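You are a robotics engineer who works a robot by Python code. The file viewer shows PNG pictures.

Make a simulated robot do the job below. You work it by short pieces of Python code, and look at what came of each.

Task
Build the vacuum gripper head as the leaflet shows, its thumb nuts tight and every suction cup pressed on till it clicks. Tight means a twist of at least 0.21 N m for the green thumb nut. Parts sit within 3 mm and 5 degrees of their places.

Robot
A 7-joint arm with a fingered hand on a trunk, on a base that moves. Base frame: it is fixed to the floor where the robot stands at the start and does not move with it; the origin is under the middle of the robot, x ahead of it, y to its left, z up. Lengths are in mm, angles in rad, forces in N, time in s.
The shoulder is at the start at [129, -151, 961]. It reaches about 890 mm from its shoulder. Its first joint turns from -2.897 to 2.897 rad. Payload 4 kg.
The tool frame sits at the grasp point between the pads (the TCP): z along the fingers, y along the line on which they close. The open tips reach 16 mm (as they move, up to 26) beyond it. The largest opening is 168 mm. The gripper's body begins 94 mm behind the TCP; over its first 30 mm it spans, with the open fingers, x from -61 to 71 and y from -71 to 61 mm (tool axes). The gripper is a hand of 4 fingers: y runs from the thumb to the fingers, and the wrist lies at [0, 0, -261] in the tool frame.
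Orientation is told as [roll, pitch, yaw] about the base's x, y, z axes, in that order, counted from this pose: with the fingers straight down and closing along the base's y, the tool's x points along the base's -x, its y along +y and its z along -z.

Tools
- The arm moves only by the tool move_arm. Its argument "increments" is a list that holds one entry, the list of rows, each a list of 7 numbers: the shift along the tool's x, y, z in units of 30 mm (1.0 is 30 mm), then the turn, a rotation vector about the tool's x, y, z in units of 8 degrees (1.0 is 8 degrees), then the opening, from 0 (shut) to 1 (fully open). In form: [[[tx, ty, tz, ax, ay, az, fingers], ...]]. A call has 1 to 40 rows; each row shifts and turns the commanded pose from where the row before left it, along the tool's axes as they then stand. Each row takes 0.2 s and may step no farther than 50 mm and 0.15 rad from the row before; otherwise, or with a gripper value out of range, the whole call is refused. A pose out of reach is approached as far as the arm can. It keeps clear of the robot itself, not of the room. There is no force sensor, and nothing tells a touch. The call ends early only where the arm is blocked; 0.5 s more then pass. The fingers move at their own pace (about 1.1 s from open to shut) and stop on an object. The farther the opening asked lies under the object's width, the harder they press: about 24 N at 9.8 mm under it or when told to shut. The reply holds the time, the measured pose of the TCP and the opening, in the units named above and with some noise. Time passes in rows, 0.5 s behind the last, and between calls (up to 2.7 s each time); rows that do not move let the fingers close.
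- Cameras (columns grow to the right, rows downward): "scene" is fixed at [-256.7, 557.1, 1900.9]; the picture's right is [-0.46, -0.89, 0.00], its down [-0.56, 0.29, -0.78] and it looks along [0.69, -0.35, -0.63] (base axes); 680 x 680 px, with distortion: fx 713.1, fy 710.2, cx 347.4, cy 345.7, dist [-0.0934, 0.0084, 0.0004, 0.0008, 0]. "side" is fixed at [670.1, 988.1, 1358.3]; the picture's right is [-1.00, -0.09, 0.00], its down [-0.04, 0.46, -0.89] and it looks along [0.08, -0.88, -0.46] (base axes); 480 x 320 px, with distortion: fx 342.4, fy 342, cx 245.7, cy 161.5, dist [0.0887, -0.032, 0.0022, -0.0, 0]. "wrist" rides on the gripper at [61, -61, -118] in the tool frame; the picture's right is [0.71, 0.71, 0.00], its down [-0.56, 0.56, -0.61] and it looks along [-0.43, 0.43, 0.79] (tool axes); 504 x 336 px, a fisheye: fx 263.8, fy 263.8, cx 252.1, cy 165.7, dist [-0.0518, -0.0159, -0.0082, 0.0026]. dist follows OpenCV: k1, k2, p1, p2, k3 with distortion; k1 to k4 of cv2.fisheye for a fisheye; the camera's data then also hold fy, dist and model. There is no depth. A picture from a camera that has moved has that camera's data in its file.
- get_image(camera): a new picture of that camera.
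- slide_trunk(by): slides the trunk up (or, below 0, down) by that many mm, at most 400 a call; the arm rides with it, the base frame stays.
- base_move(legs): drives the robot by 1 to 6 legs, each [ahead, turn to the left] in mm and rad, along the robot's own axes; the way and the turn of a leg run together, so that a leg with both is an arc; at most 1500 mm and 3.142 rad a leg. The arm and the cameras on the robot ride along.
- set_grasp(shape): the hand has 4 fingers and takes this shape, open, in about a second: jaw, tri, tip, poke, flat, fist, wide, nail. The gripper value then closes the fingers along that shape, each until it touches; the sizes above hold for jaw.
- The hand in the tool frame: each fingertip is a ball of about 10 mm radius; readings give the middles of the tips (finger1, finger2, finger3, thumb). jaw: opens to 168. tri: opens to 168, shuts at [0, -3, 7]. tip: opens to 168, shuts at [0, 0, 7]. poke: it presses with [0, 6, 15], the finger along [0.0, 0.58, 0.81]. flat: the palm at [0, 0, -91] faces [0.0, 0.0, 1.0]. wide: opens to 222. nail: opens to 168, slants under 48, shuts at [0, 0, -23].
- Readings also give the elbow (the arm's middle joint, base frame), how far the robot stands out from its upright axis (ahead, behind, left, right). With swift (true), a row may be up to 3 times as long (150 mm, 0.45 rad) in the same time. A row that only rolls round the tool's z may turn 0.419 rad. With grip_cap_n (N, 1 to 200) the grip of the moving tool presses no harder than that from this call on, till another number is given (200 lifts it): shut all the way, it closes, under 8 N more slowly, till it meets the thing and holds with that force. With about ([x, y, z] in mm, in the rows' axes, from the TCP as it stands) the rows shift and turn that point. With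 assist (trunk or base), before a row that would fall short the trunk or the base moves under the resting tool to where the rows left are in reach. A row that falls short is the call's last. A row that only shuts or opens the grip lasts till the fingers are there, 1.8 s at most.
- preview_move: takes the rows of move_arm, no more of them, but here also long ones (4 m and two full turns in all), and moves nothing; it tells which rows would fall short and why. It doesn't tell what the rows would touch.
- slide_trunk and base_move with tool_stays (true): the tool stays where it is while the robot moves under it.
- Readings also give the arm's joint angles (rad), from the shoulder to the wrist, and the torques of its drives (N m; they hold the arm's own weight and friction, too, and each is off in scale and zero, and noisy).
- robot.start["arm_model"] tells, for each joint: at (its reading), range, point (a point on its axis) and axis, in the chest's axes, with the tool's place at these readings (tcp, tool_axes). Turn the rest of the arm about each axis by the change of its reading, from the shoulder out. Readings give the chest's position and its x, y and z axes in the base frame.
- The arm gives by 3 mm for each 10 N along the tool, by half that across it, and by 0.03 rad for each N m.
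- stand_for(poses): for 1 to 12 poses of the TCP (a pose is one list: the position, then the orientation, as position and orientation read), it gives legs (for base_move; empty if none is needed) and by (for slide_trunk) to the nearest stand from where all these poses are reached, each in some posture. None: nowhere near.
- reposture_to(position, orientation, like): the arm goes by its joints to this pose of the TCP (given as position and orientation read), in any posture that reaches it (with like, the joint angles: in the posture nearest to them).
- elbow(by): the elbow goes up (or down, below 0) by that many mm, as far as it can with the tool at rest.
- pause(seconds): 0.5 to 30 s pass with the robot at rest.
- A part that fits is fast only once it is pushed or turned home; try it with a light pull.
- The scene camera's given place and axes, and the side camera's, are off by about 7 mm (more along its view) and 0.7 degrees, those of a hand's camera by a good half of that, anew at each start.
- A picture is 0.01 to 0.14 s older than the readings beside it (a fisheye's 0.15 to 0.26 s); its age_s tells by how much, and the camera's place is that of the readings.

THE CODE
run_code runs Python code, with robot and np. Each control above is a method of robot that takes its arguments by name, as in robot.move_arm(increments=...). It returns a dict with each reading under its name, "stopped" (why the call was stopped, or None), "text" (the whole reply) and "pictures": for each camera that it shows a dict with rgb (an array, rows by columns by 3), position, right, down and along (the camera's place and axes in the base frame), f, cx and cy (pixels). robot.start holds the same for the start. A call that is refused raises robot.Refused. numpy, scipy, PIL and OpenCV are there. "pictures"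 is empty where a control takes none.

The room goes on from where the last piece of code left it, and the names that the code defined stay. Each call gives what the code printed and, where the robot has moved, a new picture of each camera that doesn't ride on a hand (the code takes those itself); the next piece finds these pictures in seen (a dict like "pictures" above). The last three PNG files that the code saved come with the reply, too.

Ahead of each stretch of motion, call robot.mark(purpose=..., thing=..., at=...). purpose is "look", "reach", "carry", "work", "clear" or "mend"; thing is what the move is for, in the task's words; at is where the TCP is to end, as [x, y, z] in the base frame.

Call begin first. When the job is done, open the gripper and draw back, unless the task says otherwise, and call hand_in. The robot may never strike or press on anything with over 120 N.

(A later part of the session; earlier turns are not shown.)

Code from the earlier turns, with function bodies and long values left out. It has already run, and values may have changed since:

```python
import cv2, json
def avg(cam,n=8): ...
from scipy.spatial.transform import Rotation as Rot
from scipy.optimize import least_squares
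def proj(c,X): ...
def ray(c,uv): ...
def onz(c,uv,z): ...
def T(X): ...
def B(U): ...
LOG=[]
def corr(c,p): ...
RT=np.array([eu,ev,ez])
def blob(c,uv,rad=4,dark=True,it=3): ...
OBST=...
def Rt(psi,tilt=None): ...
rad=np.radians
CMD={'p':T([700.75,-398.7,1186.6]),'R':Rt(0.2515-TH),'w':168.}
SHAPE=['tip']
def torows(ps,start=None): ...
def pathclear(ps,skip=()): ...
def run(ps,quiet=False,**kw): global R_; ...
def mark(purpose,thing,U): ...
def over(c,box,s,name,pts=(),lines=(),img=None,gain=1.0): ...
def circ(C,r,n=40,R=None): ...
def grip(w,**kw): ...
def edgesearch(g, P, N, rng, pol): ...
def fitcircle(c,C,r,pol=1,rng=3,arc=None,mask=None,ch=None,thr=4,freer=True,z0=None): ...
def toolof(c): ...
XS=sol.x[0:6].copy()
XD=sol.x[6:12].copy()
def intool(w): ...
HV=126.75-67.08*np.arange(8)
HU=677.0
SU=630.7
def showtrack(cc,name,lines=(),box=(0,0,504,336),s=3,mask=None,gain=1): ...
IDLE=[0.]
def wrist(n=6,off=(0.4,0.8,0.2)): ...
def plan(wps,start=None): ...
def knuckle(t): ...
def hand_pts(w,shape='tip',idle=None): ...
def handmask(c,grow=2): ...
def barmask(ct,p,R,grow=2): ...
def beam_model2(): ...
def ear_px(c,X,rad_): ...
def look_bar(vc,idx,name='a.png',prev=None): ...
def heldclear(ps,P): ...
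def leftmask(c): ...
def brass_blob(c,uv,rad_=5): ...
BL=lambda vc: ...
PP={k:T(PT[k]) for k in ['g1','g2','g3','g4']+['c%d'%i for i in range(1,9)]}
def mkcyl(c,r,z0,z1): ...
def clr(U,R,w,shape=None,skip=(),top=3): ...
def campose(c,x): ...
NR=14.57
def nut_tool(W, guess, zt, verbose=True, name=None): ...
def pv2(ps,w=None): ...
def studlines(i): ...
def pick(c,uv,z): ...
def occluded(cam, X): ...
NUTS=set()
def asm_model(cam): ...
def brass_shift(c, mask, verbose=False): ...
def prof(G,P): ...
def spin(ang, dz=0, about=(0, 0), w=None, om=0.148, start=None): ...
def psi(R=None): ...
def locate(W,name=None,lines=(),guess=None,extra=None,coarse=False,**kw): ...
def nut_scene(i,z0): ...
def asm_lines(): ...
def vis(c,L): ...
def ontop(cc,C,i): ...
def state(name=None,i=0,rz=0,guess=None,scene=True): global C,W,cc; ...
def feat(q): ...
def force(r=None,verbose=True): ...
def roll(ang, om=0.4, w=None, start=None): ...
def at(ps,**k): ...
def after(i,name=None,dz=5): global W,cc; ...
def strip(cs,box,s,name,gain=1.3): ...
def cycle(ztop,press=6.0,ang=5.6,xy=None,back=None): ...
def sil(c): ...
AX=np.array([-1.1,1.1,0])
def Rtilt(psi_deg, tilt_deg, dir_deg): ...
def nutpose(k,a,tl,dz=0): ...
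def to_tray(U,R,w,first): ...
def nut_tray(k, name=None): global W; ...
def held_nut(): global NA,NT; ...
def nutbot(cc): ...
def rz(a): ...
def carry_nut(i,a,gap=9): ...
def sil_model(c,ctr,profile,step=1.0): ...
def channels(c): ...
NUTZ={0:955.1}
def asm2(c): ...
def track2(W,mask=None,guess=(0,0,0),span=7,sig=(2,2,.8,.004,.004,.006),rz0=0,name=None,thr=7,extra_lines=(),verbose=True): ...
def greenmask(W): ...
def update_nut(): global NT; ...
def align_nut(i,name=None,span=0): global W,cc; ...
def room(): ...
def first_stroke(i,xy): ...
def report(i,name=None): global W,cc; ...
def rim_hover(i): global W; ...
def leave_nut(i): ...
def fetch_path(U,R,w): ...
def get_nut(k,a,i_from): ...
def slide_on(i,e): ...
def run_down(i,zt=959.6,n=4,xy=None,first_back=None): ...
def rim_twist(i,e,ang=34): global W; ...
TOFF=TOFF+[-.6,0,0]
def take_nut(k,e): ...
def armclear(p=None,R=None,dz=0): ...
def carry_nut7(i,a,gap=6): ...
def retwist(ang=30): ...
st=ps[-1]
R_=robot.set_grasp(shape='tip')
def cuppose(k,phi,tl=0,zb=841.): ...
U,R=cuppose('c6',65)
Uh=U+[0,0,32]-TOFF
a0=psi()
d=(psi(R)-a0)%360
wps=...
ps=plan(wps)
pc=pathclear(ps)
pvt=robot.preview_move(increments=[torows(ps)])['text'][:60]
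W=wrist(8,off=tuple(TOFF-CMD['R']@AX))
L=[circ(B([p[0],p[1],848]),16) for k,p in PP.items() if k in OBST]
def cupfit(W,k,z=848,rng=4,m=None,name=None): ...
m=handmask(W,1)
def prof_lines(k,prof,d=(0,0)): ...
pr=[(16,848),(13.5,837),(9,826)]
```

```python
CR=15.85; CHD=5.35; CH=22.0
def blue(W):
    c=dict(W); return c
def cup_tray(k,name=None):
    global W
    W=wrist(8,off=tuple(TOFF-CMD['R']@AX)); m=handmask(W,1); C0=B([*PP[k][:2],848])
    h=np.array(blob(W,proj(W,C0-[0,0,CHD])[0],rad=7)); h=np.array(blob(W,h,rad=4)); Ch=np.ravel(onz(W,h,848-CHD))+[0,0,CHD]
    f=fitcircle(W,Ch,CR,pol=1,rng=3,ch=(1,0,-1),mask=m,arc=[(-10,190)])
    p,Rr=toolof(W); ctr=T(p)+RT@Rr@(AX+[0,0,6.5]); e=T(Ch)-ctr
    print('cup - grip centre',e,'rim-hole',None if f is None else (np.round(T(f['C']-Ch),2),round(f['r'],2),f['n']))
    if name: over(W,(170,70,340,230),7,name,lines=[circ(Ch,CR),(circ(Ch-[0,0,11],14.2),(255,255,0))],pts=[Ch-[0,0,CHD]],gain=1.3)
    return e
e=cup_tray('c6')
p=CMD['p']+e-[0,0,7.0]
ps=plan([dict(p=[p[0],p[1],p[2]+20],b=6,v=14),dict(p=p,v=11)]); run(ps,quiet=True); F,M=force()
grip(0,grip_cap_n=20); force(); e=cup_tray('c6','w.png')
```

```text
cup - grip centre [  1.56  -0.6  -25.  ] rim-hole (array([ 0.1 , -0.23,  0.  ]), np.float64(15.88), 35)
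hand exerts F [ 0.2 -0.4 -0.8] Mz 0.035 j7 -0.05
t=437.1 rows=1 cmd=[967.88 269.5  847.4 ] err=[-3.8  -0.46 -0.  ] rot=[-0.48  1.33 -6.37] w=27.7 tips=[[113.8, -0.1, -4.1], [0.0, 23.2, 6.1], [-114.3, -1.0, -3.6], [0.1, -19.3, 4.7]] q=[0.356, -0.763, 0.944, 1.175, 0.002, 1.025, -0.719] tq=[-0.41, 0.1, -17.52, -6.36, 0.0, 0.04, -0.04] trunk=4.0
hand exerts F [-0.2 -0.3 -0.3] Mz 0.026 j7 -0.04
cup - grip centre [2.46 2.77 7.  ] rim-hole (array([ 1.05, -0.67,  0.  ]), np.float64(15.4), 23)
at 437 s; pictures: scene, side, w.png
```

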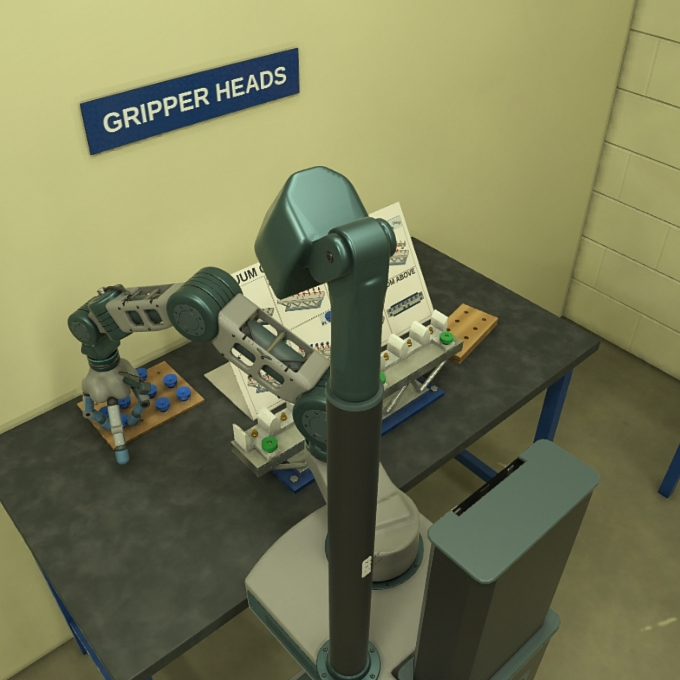

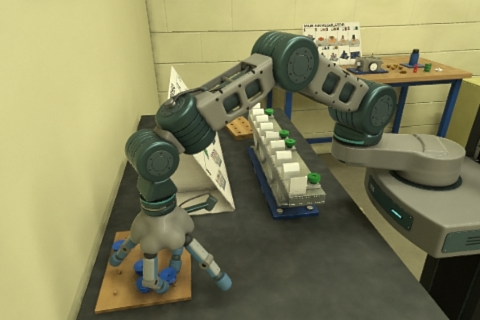

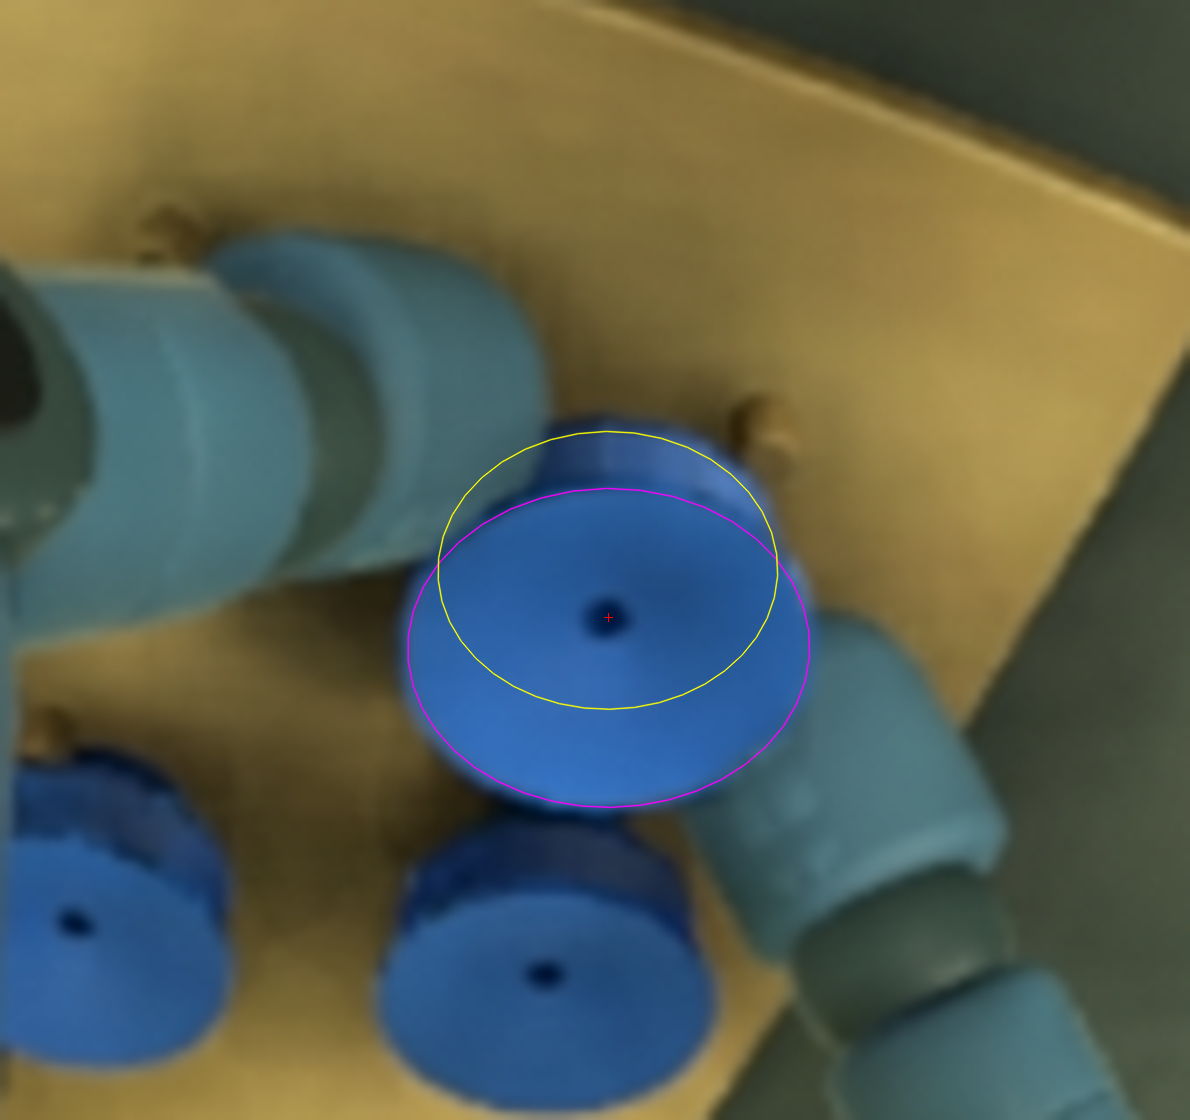

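```python
def axisR(tx,ty): return Rot.from_rotvec([tx,ty,0]).as_matrix()
def cup_fit(W,x0=None,name=None,verbose=True,sz=1.5,st=.15):
    # pose of the held cup in the tool frame: rim centre and tilt (cup's downward axis = R@z)
    ct=intool(W['raw']); f=W['f64']; bl=400*(f[...,2]-f[...,1])/(f.sum(2)+60); g=f.mean(2)
    x0=np.array([-1.1,3.,-.5,0,0]) if x0 is None else np.array(x0,float); x=x0.copy()
    h=np.array(blob(W,proj(ct,x[:3]+axisR(*x[3:])@[0,0,CHD])[0],rad=7)); h=np.array(blob(W,h,rad=4))
    hp=lambda x:proj(ct,x[:3]+axisR(*x[3:])@[0,0,CHD])[0]
    x[:2]+=np.ravel(onz(ct,h,x[2]+CHD))[:2]-(x[:3]+axisR(*x[3:])@[0,0,CHD])[:2]
    t=np.linspace(0,2*np.pi,90,endpoint=False); Dd=np.c_[np.cos(t),np.sin(t),0*t]
    rim=lambda x,r=CR:proj(ct,x[:3]+(Dd*r)@axisR(*x[3:]).T)
    for rg in (3,2,1.5):
        P=rim(x); Tn=np.roll(P,-1,0)-np.roll(P,1,0); Tn/=np.linalg.norm(Tn,axis=1)[:,None]; N=np.c_[Tn[:,1],-Tn[:,0]]; N*=np.sign(((P-P.mean(0))*N).sum(1))[:,None]
        a=np.degrees(np.arctan2(N[:,1],N[:,0]))%360; near=(a>238)&(a<312); far=(a<205)|(a>335)
        off=np.zeros(90); s_=np.zeros(90)
        off[far],s_[far]=edgesearch(bl,P[far],N[far],rg,-1); off[near],s_[near]=edgesearch(g,P[near],N[near],rg,-1)
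        ok=(far&(s_>5))|(near&(s_>4)); Q=P+N*off[:,None]
        def fun(x):
            e=((rim(x)-Q)*N).sum(1)[ok]/.35; return np.r_[np.sign(e)*np.sqrt(np.log1p(e*e))*.5,(hp(x)-h)/.15,(x[2]-x0[2])/sz,(x[3:]-x0[3:])/st]
        s=least_squares(fun,x,x_scale=[1,1,1,.02,.02]); x=s.x
    sd=np.sqrt(np.diag(np.linalg.inv(s.jac.T@s.jac))); Rc=axisR(*x[3:]); e=((rim(x)-Q)*N).sum(1)
    if verbose: print('cup rim',x[:3].round(2),'tilt deg',np.degrees(x[3:]).round(1),'sd',sd[:3].round(2),np.degrees(sd[3:]).round(1),'n',ok.sum(),'med',np.median(np.abs(e[ok])).round(2),'hole res',(hp(x)-h).round(2))
    if name:
        c2=dict(ct); c2['Q']=Q[ok]; c2['e']=e[ok]; showtrack(c2,name,lines=[circ(x[:3],CR,R=Rc),(circ(x[:3]+Rc@[0,0,11],14.2,R=Rc),(255,255,0)),(circ(x[:3]+Rc@[0,0,22],8.5,R=Rc),(0,255,255))],box=(200,105,310,205),s=10,gain=1.5)
    return x
CX=cup_fit(W,name='w.png')
IDLE[0]=1
for i in (0,1,2):
  for zb in (962,958,954):
    print(i,zb,[(ph,clr([HU,HV[i],zb+6],Rt(rad(ph-90)),25,skip=('p%d'%i,),top=1)[0]) for ph in (-30,-25,-20,20,25,30)])
```

```text
cup rim [-0.67  3.73 -2.72] tilt deg [ 2.7 -4.6] sd [0.39 0.47 0.82] [1. 2.] n 56 med 0.66 hole res [-0.05  0.11]
0 962 [(-30, ('barL', -0.6)), (-25, ('barL', 0.9)), (-20, ('barL', 1.3)), (20, ('barL', 1.3)), (25, ('barL', 0.9)), (30, ('barL', -0.6))]
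0 958 [(-30, ('barL', -2.2)), (-25, ('barL', -0.4)), (-20, ('nut0', -0.1)), (20, ('nut0', -0.1)), (25, ('barL', -0.4)), (30, ('barL', -2.2))]
0 954 [(-30, ('barL', -3.1)), (-25, ('barL', -1.0)), (-20, ('nut0', -1.9)), (20, ('nut0', -1.9)), (25, ('barL', -1.0)), (30, ('barL', -3.1))]
1 962 [(-30, ('barL', -0.6)), (-25, ('barL', 0.9)), (-20, ('barL', 1.3)), (20, ('barL', 1.3)), (25, ('nut0', -1.4)), (30, ('nut0', -3.3))]
1 958 [(-30, ('barL', -2.1)), (-25, ('barL', -0.4)), (-20, ('barL', 1.1)), (20, ('nut0', 1.0)), (25, ('nut0', -4.3)), (30, ('nut0', -7.1))]
1 954 [(-30, ('barL', -3.1)), (-25, ('barL', -1.0)), (-20, ('barL', 0.7)), (20, ('nut0', 0.1)), (25, ('nut0', -5.8)), (30, ('nut0', -10.2))]
2 962 [(-30, ('nut3', -3.3)), (-25, ('nut3', -1.4)), (-20, ('barL', 1.3)), (20, ('barL', 1.3)), (25, ('barL', 0.9)), (30, ('barL', -0.6))]
2 958 [(-30, ('nut3', -7.1)), (-25, ('nut3', -4.3)), (-20, ('nut3', 1.0)), (20, ('barL', 1.1)), (25, ('barL', -0.4)), (30, ('barL', -2.1))]
2 954 [(-30, ('nut3', -10.2)), (-25, ('nut3', -5.8)), (-20, ('nut3', 0.1)), (20, ('barL', 0.7)), (25, ('barL', -1.0)), (30, ('barL', -3.1))]
at 437 s; pictures: w.png
```

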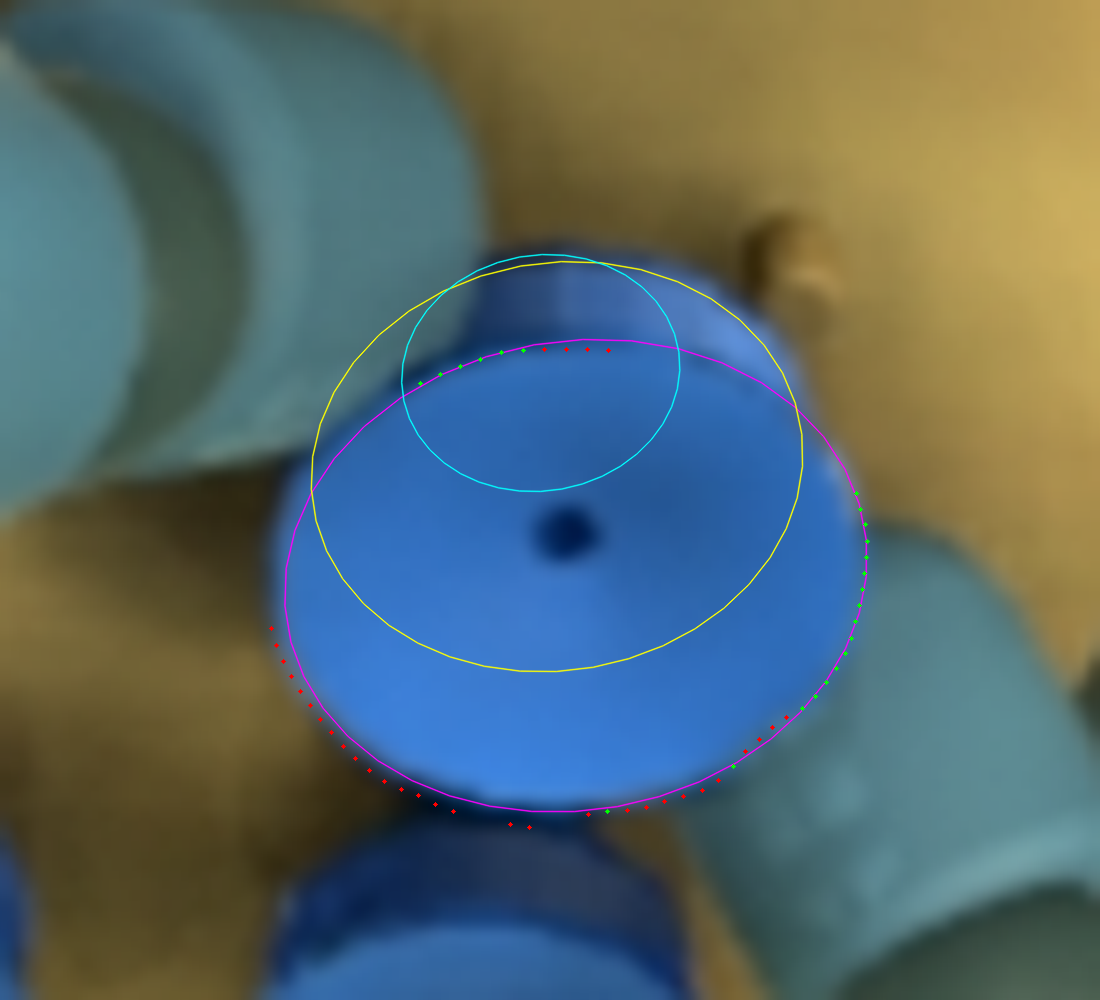

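```python
W=wrist(8)
over(W,(0,0,504,336),2.5,'w.png',gain=1.3)
S=corr(avg('scene',4),XS); D=corr(avg('side',4),XD)
over(S,(0,0,680,680),1.8,'s.png'); over(D,(0,0,480,320),2.5,'d.png')
force()
```

```text
hand exerts F [-0.2 -0.3 -0.3] Mz 0.026 j7 -0.04
at 437 s; pictures: w.png, s.png, d.png
```

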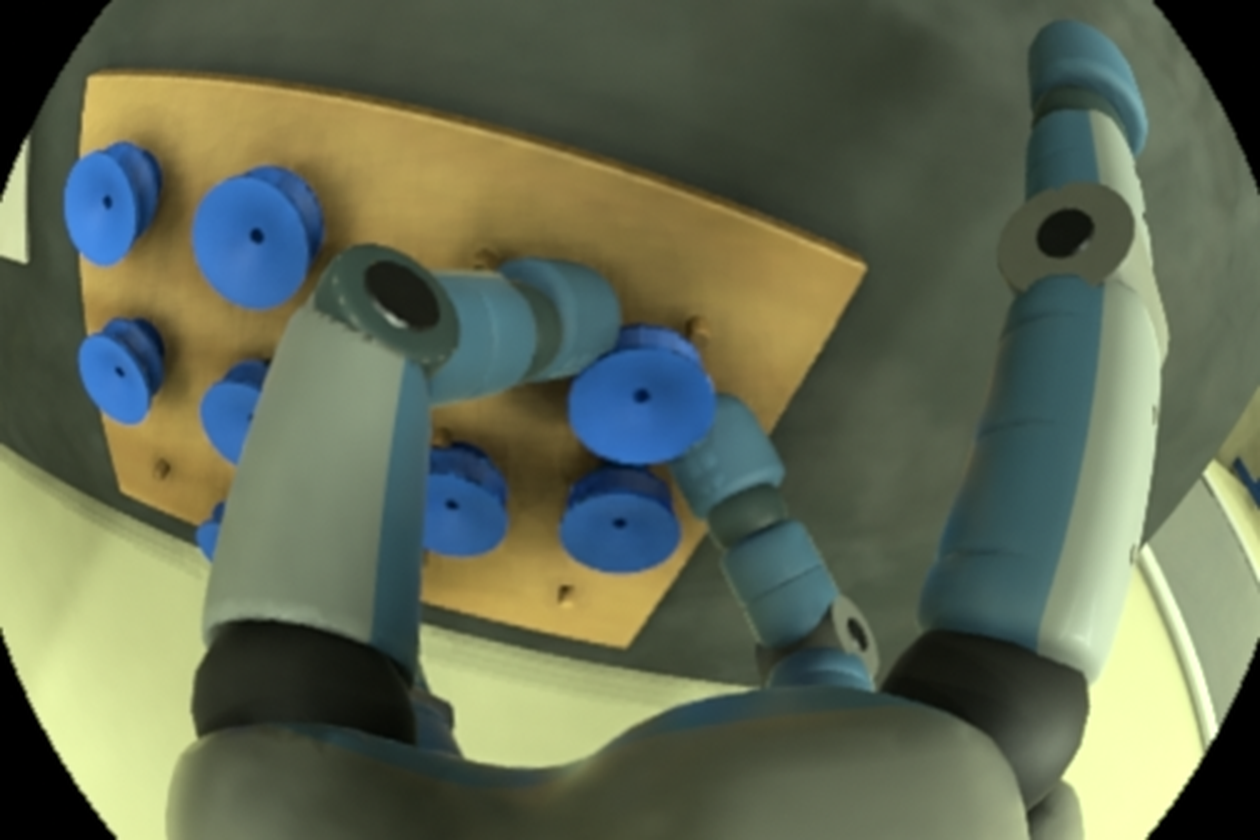

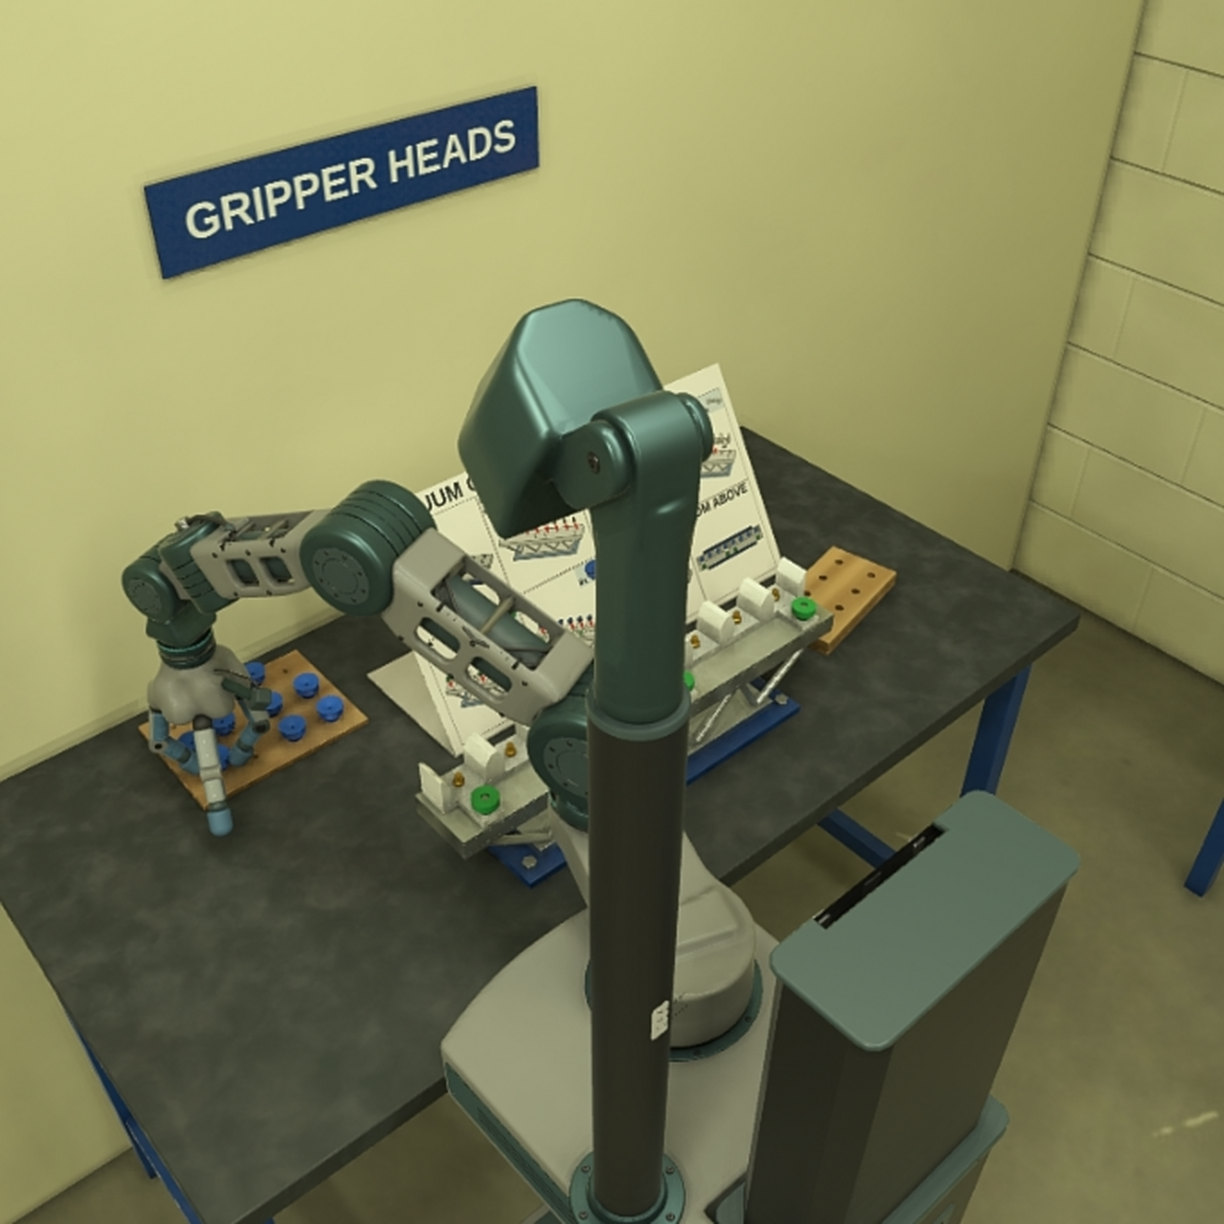

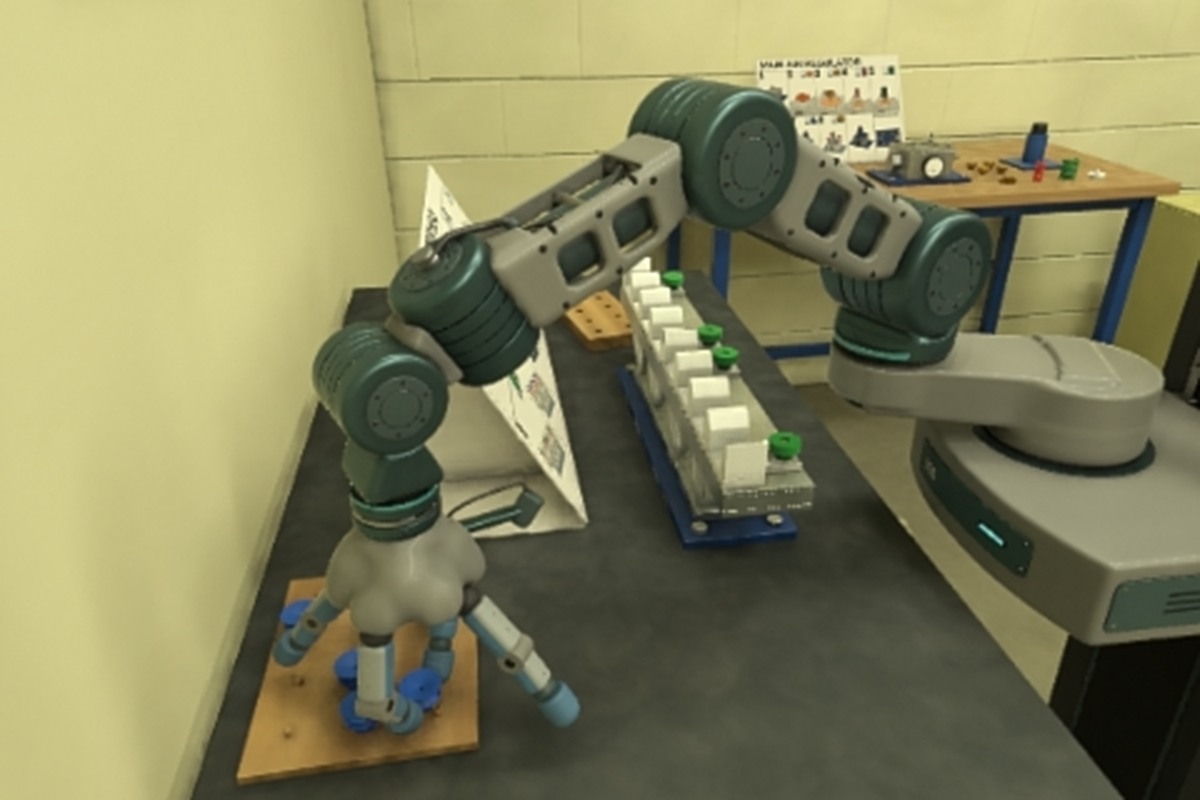

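```python
OBST.pop('c6',None)
def cupclear(ps,cx,skip=()):
    t=np.linspace(0,2*np.pi,16,endpoint=False); Dd=np.c_[np.cos(t),np.sin(t),0*t]
    h=np.vstack([cx[:3]+Dd*r+[0,0,z] for r,z in [(15.85,0),(14.2,11),(8.5,22)]]); best=(999,None,None)
    for i,q in enumerate(ps):
        P=q['p']+h@q['R'].T
        for k,f in OBST.items():
            if k not in skip:
                d=f(P).min()
                if d<best[0]: best=(round(float(d),1),k,i)
    return best
def dense(ps,n=4,w=None):
    out=[]; c=CMD
    for q in ps:
        rv=Rot.from_matrix(c['R'].T@q['R']).as_rotvec()
        for f in np.arange(1,n+1)/n: out.append(dict(p=c['p']*(1-f)+q['p']*f,R=c['R']@Rot.from_rotvec(rv*f).as_matrix(),w=(q['w'] if w is None else w)))
        c=q
    return out
def stempose(i,phi,zt,cx,off=None):
    R=Rt(rad(phi-90)); off=SOFFS(i) if off is None else off
    c=R@np.array([cx[0],cx[1],0]); return np.array([HU-c[0]-off[0],HV[i]-c[1]-off[1],zt]),R
SOFFS=lambda i:np.array([np.interp(i,[0,3.5,7],[-1.8,-3.6,-5.6]),np.interp(i,[0,3.5,7],[-.5,-.7,-1.3]),0.1])
CXn=np.array([-1.1,4.0,-1.5,0,0])
U,Rr=stempose(0,22,979,CXn); print(U)
p0=CMD['p'].copy()
ps=plan([dict(p=p0+[0,0,45],v=14,b=18),dict(p=[870,225,1010],psi=rad(-48),b=70),dict(p=[U[0]+6,U[1]+3,1040],R=Rr,b=35),dict(p=[U[0],U[1],1000],v=20,b=8),dict(p=U,v=12)]); at(ps); at(ps)
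dd=dense(ps,w=23)
print(len(ps),pathclear(dd[8:]),cupclear(dd[8:],CXn),pathclear(dd[-14:]))
for q in ps: print(q['p'].round(1),round(psi(q['R']),1),clr(q['p'],q['R'],23,top=2))
print(robot.preview_move(increments=[torows(ps)])['text'])
```

```text
[674.68 126.77 979.  ]
18 (4.1, 'barL', 63) (8.0, 'p0', 63) (4.1, 'barL', 13)
[967.9 269.5 861. ] -25.0 [('c1', 9.1), ('c2', 9.2)]
[967.9 269.5 874.8] -25.0 [('c1', 17.0), ('c2', 17.6)]
[966.  268.7 888.3] -25.0 [('c2', 28.1), ('c1', 28.8)]
[956.7 264.4 905.9] -27.6 [('c2', 42.6), ('c1', 47.9)]
[932.1 253.2 935.4] -33.4 [('c3', 71.3), ('c2', 73.4)]
[904.8 240.8 967.7] -39.8 [('c7', 103.4), ('c3', 104.4)]
[873.2 225.9 994.6] -46.5 [('leaf', 101.1), ('c7', 130.5)]
[ 837.   208.3 1012.6] -51.4 [('leaf', 75.0), ('barL', 117.9)]
[ 798.4  189.  1021.3] -55.6 [('leaf', 72.6), ('barL', 83.5)]
[ 759.3  169.3 1027.5] -59.7 [('barL', 53.8), ('p0', 85.6)]
[ 720.2  149.7 1033.7] -63.8 [('barL', 45.7), ('p0', 68.6)]
[ 688.7  133.8 1036.6] -67.3 [('barL', 49.0), ('nut0', 67.5)]
[ 677.9  128.4 1021.6] -68.0 [('barL', 35.5), ('nut0', 50.3)]
[ 675.2  127.  1002.5] -68.0 [('barL', 18.2), ('nut0', 31.3)]
[674.7 126.8 990.4] -68.0 [('barL', 8.7), ('nut0', 19.5)]
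[674.7 126.8 979. ] -68.0 [('barL', 4.1), ('nut0', 9.2)]
[674.7 126.8 979. ] -68.0 [('barL', 4.1), ('nut0', 9.2)]
[674.7 126.8 979. ] -68.0 [('barL', 4.1), ('nut0', 9.2)]
every row is in reach
fingertips at the last pose, as now bent (base frame): [[550.0, 383.0, 983.0], [636.0, 304.0, 973.0], [685.0, 199.0, 983.0], [602.0, 279.0, 974.0]]
at 437 s; pictures: scene, side
```

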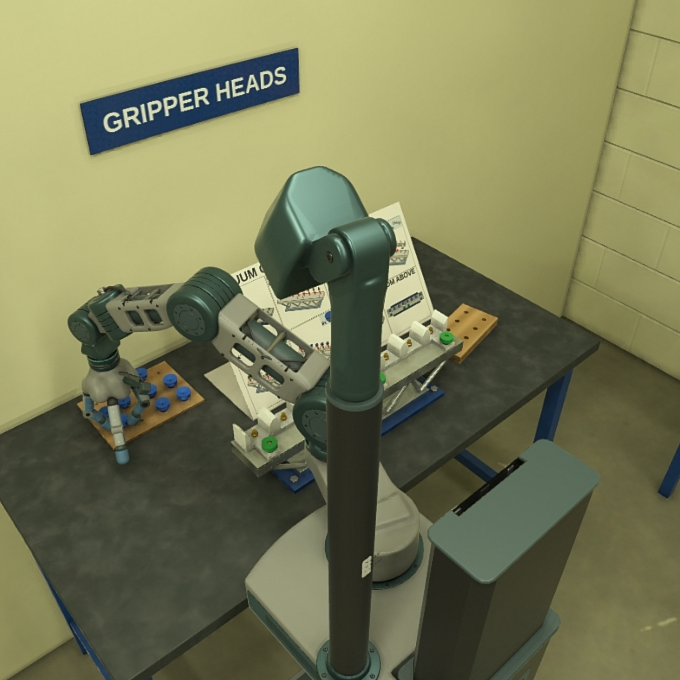

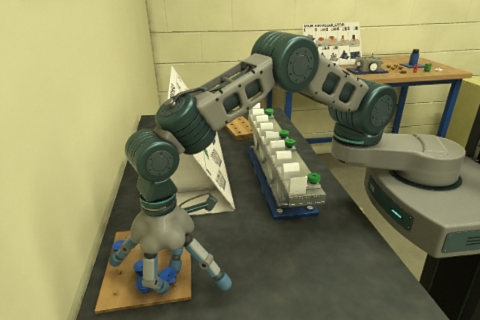

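```python
mark('carry','blue suction cup',U)
run(ps)
force()
W=wrist(8,off=tuple(SOFFS(0)))
over(W,(130,50,380,260),5,'w.png',gain=1.3)
CX1=cup_fit(W,CXn,'c.png')
```

```text
t=440.9 rows=18 cmd=[674.68 126.77 979.  ] err=[-3.52 -0.58  0.1 ] rot=[-1.3   0.56 -4.88] w=27.3 tips=[[105.2, -0.4, 2.6], [-0.3, 22.1, 5.7], [-105.1, -0.2, 2.3], [0.1, -19.3, 4.7]] q=[0.82, -1.358, -0.225, 2.377, 0.002, 0.991, 0.159] tq=[0.21, -0.03, -5.12, -6.21, -0.01, -0.02, -0.05] trunk=4.0
hand exerts F [ 0.1 -0.5 -0.1] Mz 0.04 j7 -0.05
cup rim [-1.22  3.53 -2.85] tilt deg [ 1.5 -1.2] sd [0.34 0.37 0.66] [0.9 0.9] n 78 med 0.26 hole res [ 0.01 -0.16]
at 441 s; pictures: scene, side, w.png, c.png
```

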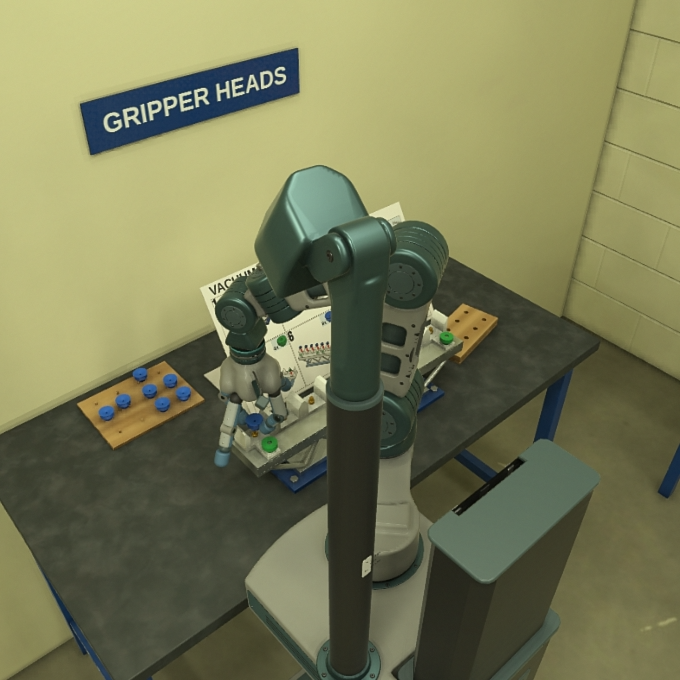

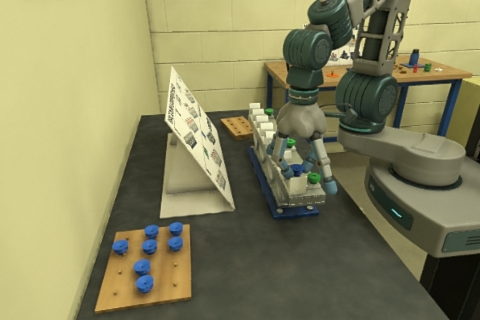

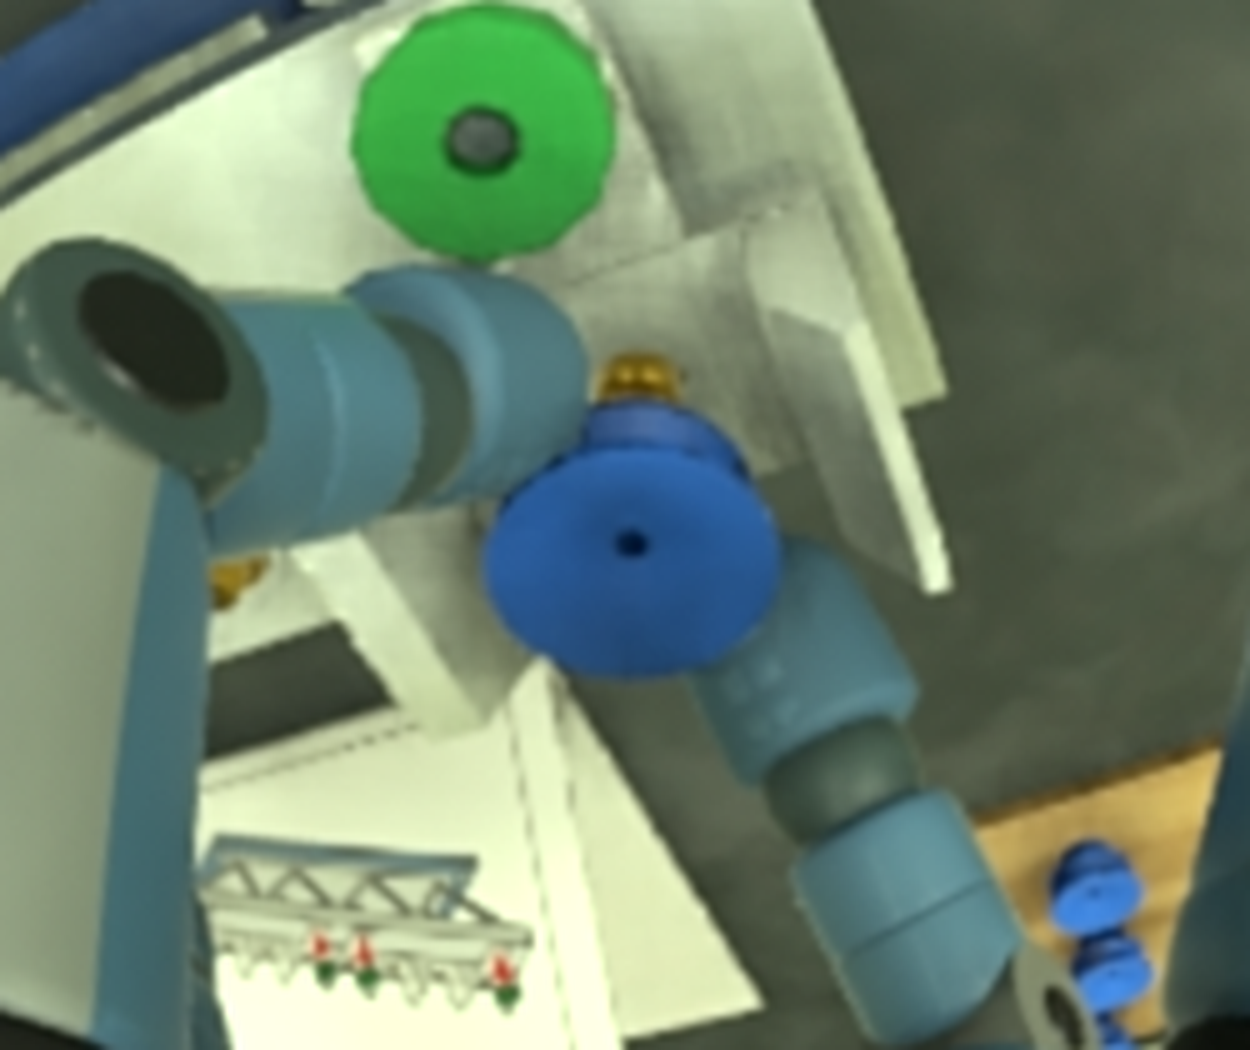

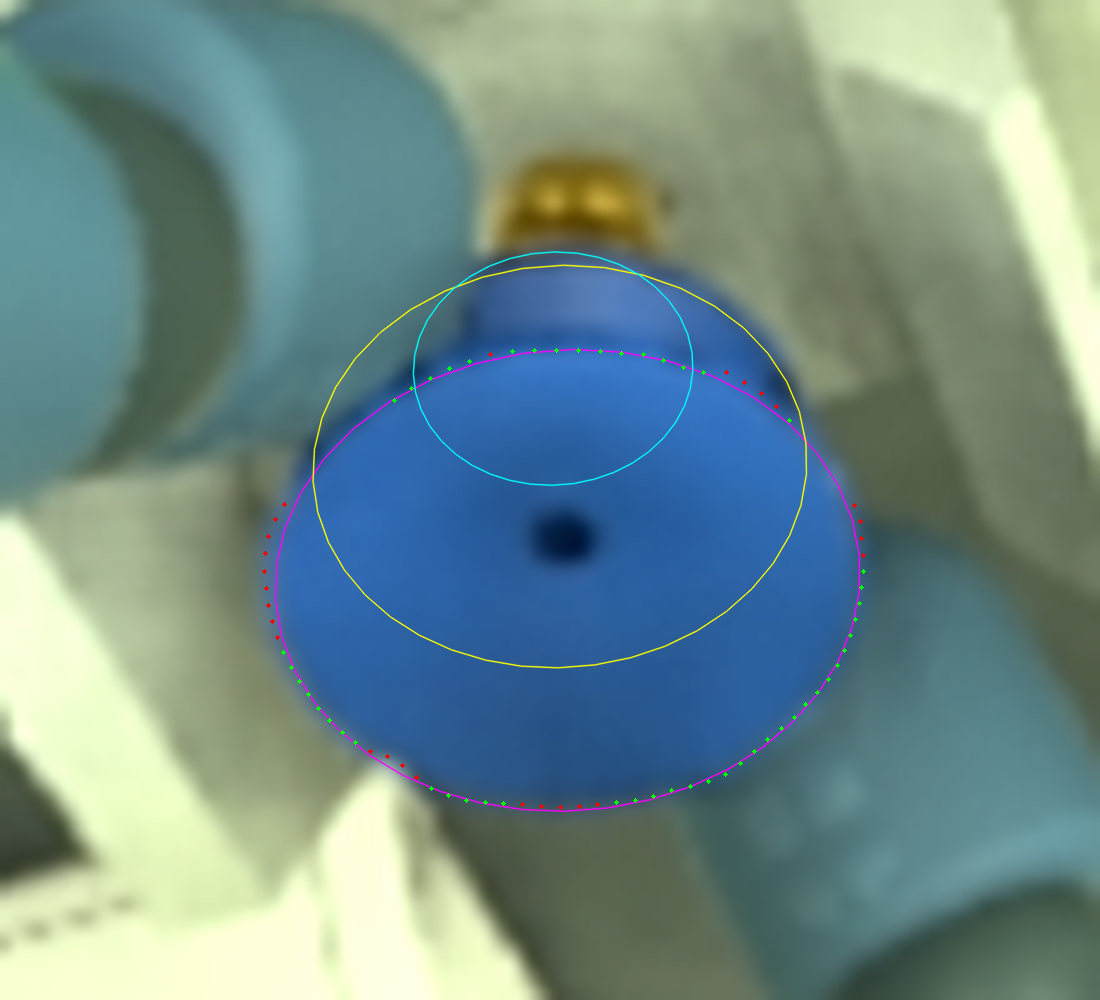

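```python
def cupmask(W,cx,grow=3):
    ct=intool(W['raw']); Rc=axisR(*cx[3:]); m=np.zeros((336,504),np.uint8)
    t=np.linspace(0,2*np.pi,40,endpoint=False); Dd=np.c_[np.cos(t),np.sin(t),0*t]
    X=np.vstack([cx[:3]+(Dd*r+[0,0,z])@Rc.T for r,z in [(15.85,0),(14.2,11),(9,22)]])
    h=cv2.convexHull(np.round(proj(ct,X)).astype(np.int32)); cv2.fillPoly(m,[h],1)
    return (cv2.dilate(m,np.ones((2*grow+1,2*grow+1),np.uint8))>0)|handmask(W)
cc=track2(W,cupmask(W,CX1),name='t.png',span=4)
def cupworld(cc,cx):
    Rc=cc['RT']@axisR(*cx[3:]); rim=cc['U']+cc['RT']@cx[:3]; return rim,rim+Rc@[0,0,22],Rc
rim,base,Rc=cupworld(cc,CX1); print('rim',rim,'base',base,'target',HU,HV[0])
S=corr(avg('scene',10),XS); D=corr(avg('side',10),XD)
def cuplines(rim,Rc): 
    RB=RT.T@Rc
    return [circ(B(rim),CR,R=RB),(circ(B(rim+Rc@[0,0,11]),14.2,R=RB),(255,255,0)),(circ(B(rim+Rc@[0,0,22]),8.5,R=RB),(0,255,255))]
def zoomat(c,U,h,s,name,lines=(),gain=1.2,pts=()):
    q=proj(c,B(U))[0]; x,y=int(q[0]),int(q[1]); over(c,(x-h,y-h,x+h,y+h),s,name,lines=lines,gain=gain,pts=pts)
zoomat(S,[HU,HV[0],960],28,16,'s.png',cuplines(rim,Rc)+[(circ(B([HU,HV[0],942.8]),5.75),(0,255,0))])
zoomat(D,[HU,HV[0],960],22,20,'d.png',cuplines(rim,Rc))
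```

```text
track2 n {0: 140, 1: 3, 2: 40, 4: 14, 5: 89} med 0.08 vis-cmd [-4.53  0.01 -0.45] rot [-1.06 -0.4  -4.  ] sd [0.16 0.11 0.38] bias [ 0.12  0.    0.06  0.   -0.19 -0.28]
rim [673.88 126.96 981.4 ] base [673.51 126.31 959.41] target 677.0 126.75
at 441 s; pictures: t.png, s.png, d.png
```

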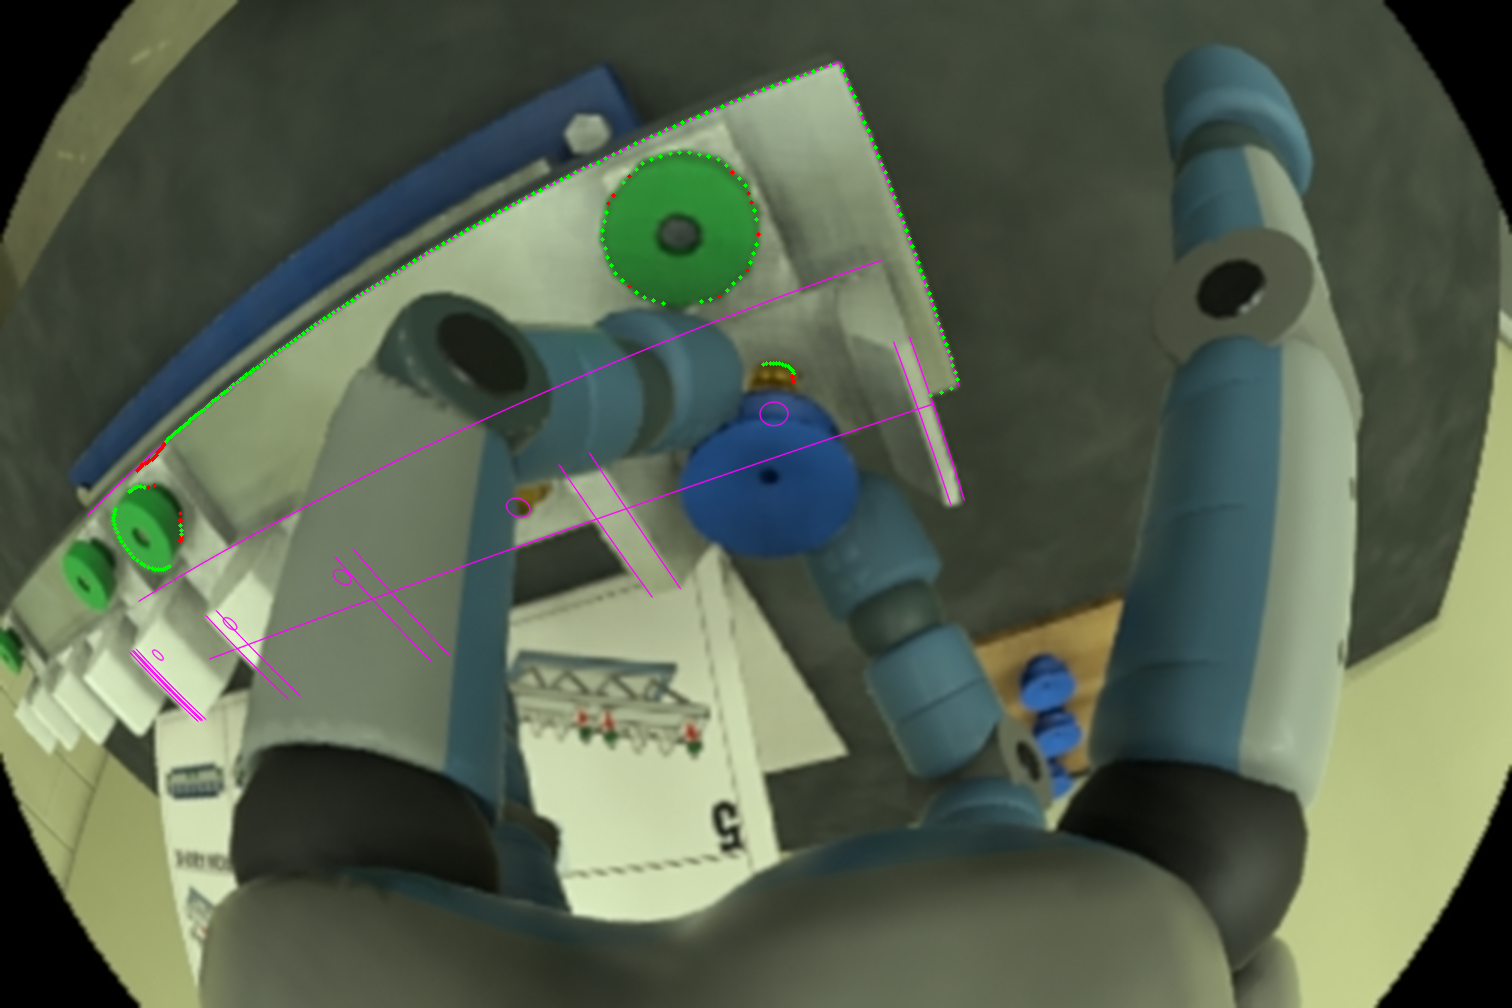

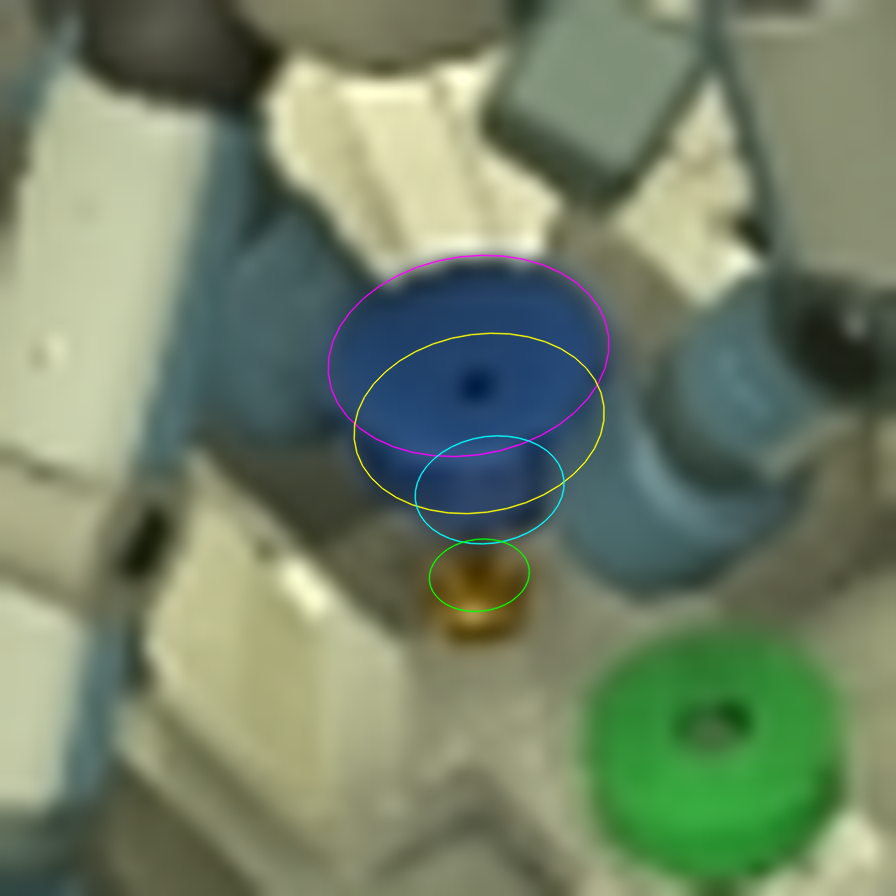

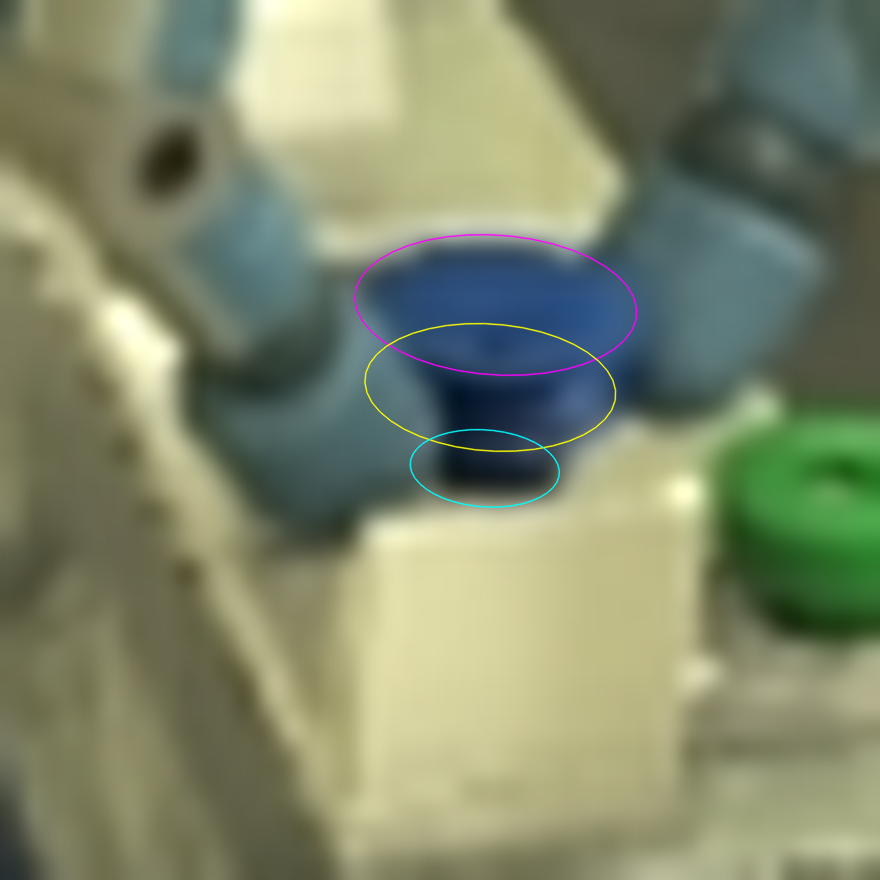

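```python
tgt=CMD['p']+[3.4,0.2,-6.5]
mark('carry','blue suction cup',tgt)
ps=[]; at(ps,xy=CMD['p'][:2]+[2.4,.15],z=CMD['p'][2]-3); at(ps,xy=tgt[:2],z=tgt[2]); at(ps); at(ps)
run(ps); force()
W=wrist(8,off=(-4.5,0,-.4)); CX2=cup_fit(W,CX1,'c.png'); cc=track2(W,cupmask(W,CX2),name='t.png',span=3)
rim,base,Rc=cupworld(cc,CX2); print('rim',rim,'base',base,'target',HU,HV[0])
S=corr(avg('scene',10),XS)
zoomat(S,[HU,HV[0],960],28,16,'s.png',cuplines(rim,Rc)+[(circ(B([HU,HV[0],942.8]),5.75),(0,255,0))])
```

```text
t=441.8 rows=4 cmd=[678.08 126.97 972.5 ] err=[-3.57 -0.21  0.3 ] rot=[-1.3   0.56 -4.88] w=27.3 tips=[[105.2, -0.4, 2.6], [-0.3, 22.1, 5.7], [-105.1, -0.2, 2.3], [0.1, -19.3, 4.7]] q=[0.817, -1.346, -0.201, 2.379, 0.002, 0.963, 0.152] tq=[-0.08, -0.22, -5.42, -6.1, 0.05, 0.04, 0.0] trunk=4.0
hand exerts F [-0.1 -0.5  0.2] Mz -0.009 j7 0.0
cup rim [-0.86  3.24 -3.49] tilt deg [ 2.  -1.3] sd [0.32 0.37 0.64] [0.8 0.9] n 78 med 0.26 hole res [-0.07 -0.16]
track2 n {0: 142, 1: 3, 2: 40, 4: 11, 5: 90} med 0.08 vis-cmd [-3.64  0.5  -0.85] rot [-1.05 -0.99 -3.51] sd [0.13 0.11 0.37] bias [ 0.1  -0.01  0.01  0.   -0.13 -0.28]
rim [677.77 127.88 975.14] base [677.27 127.11 953.16] target 677.0 126.75
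at 442 s; pictures: scene, side, c.png, t.png, s.png
```

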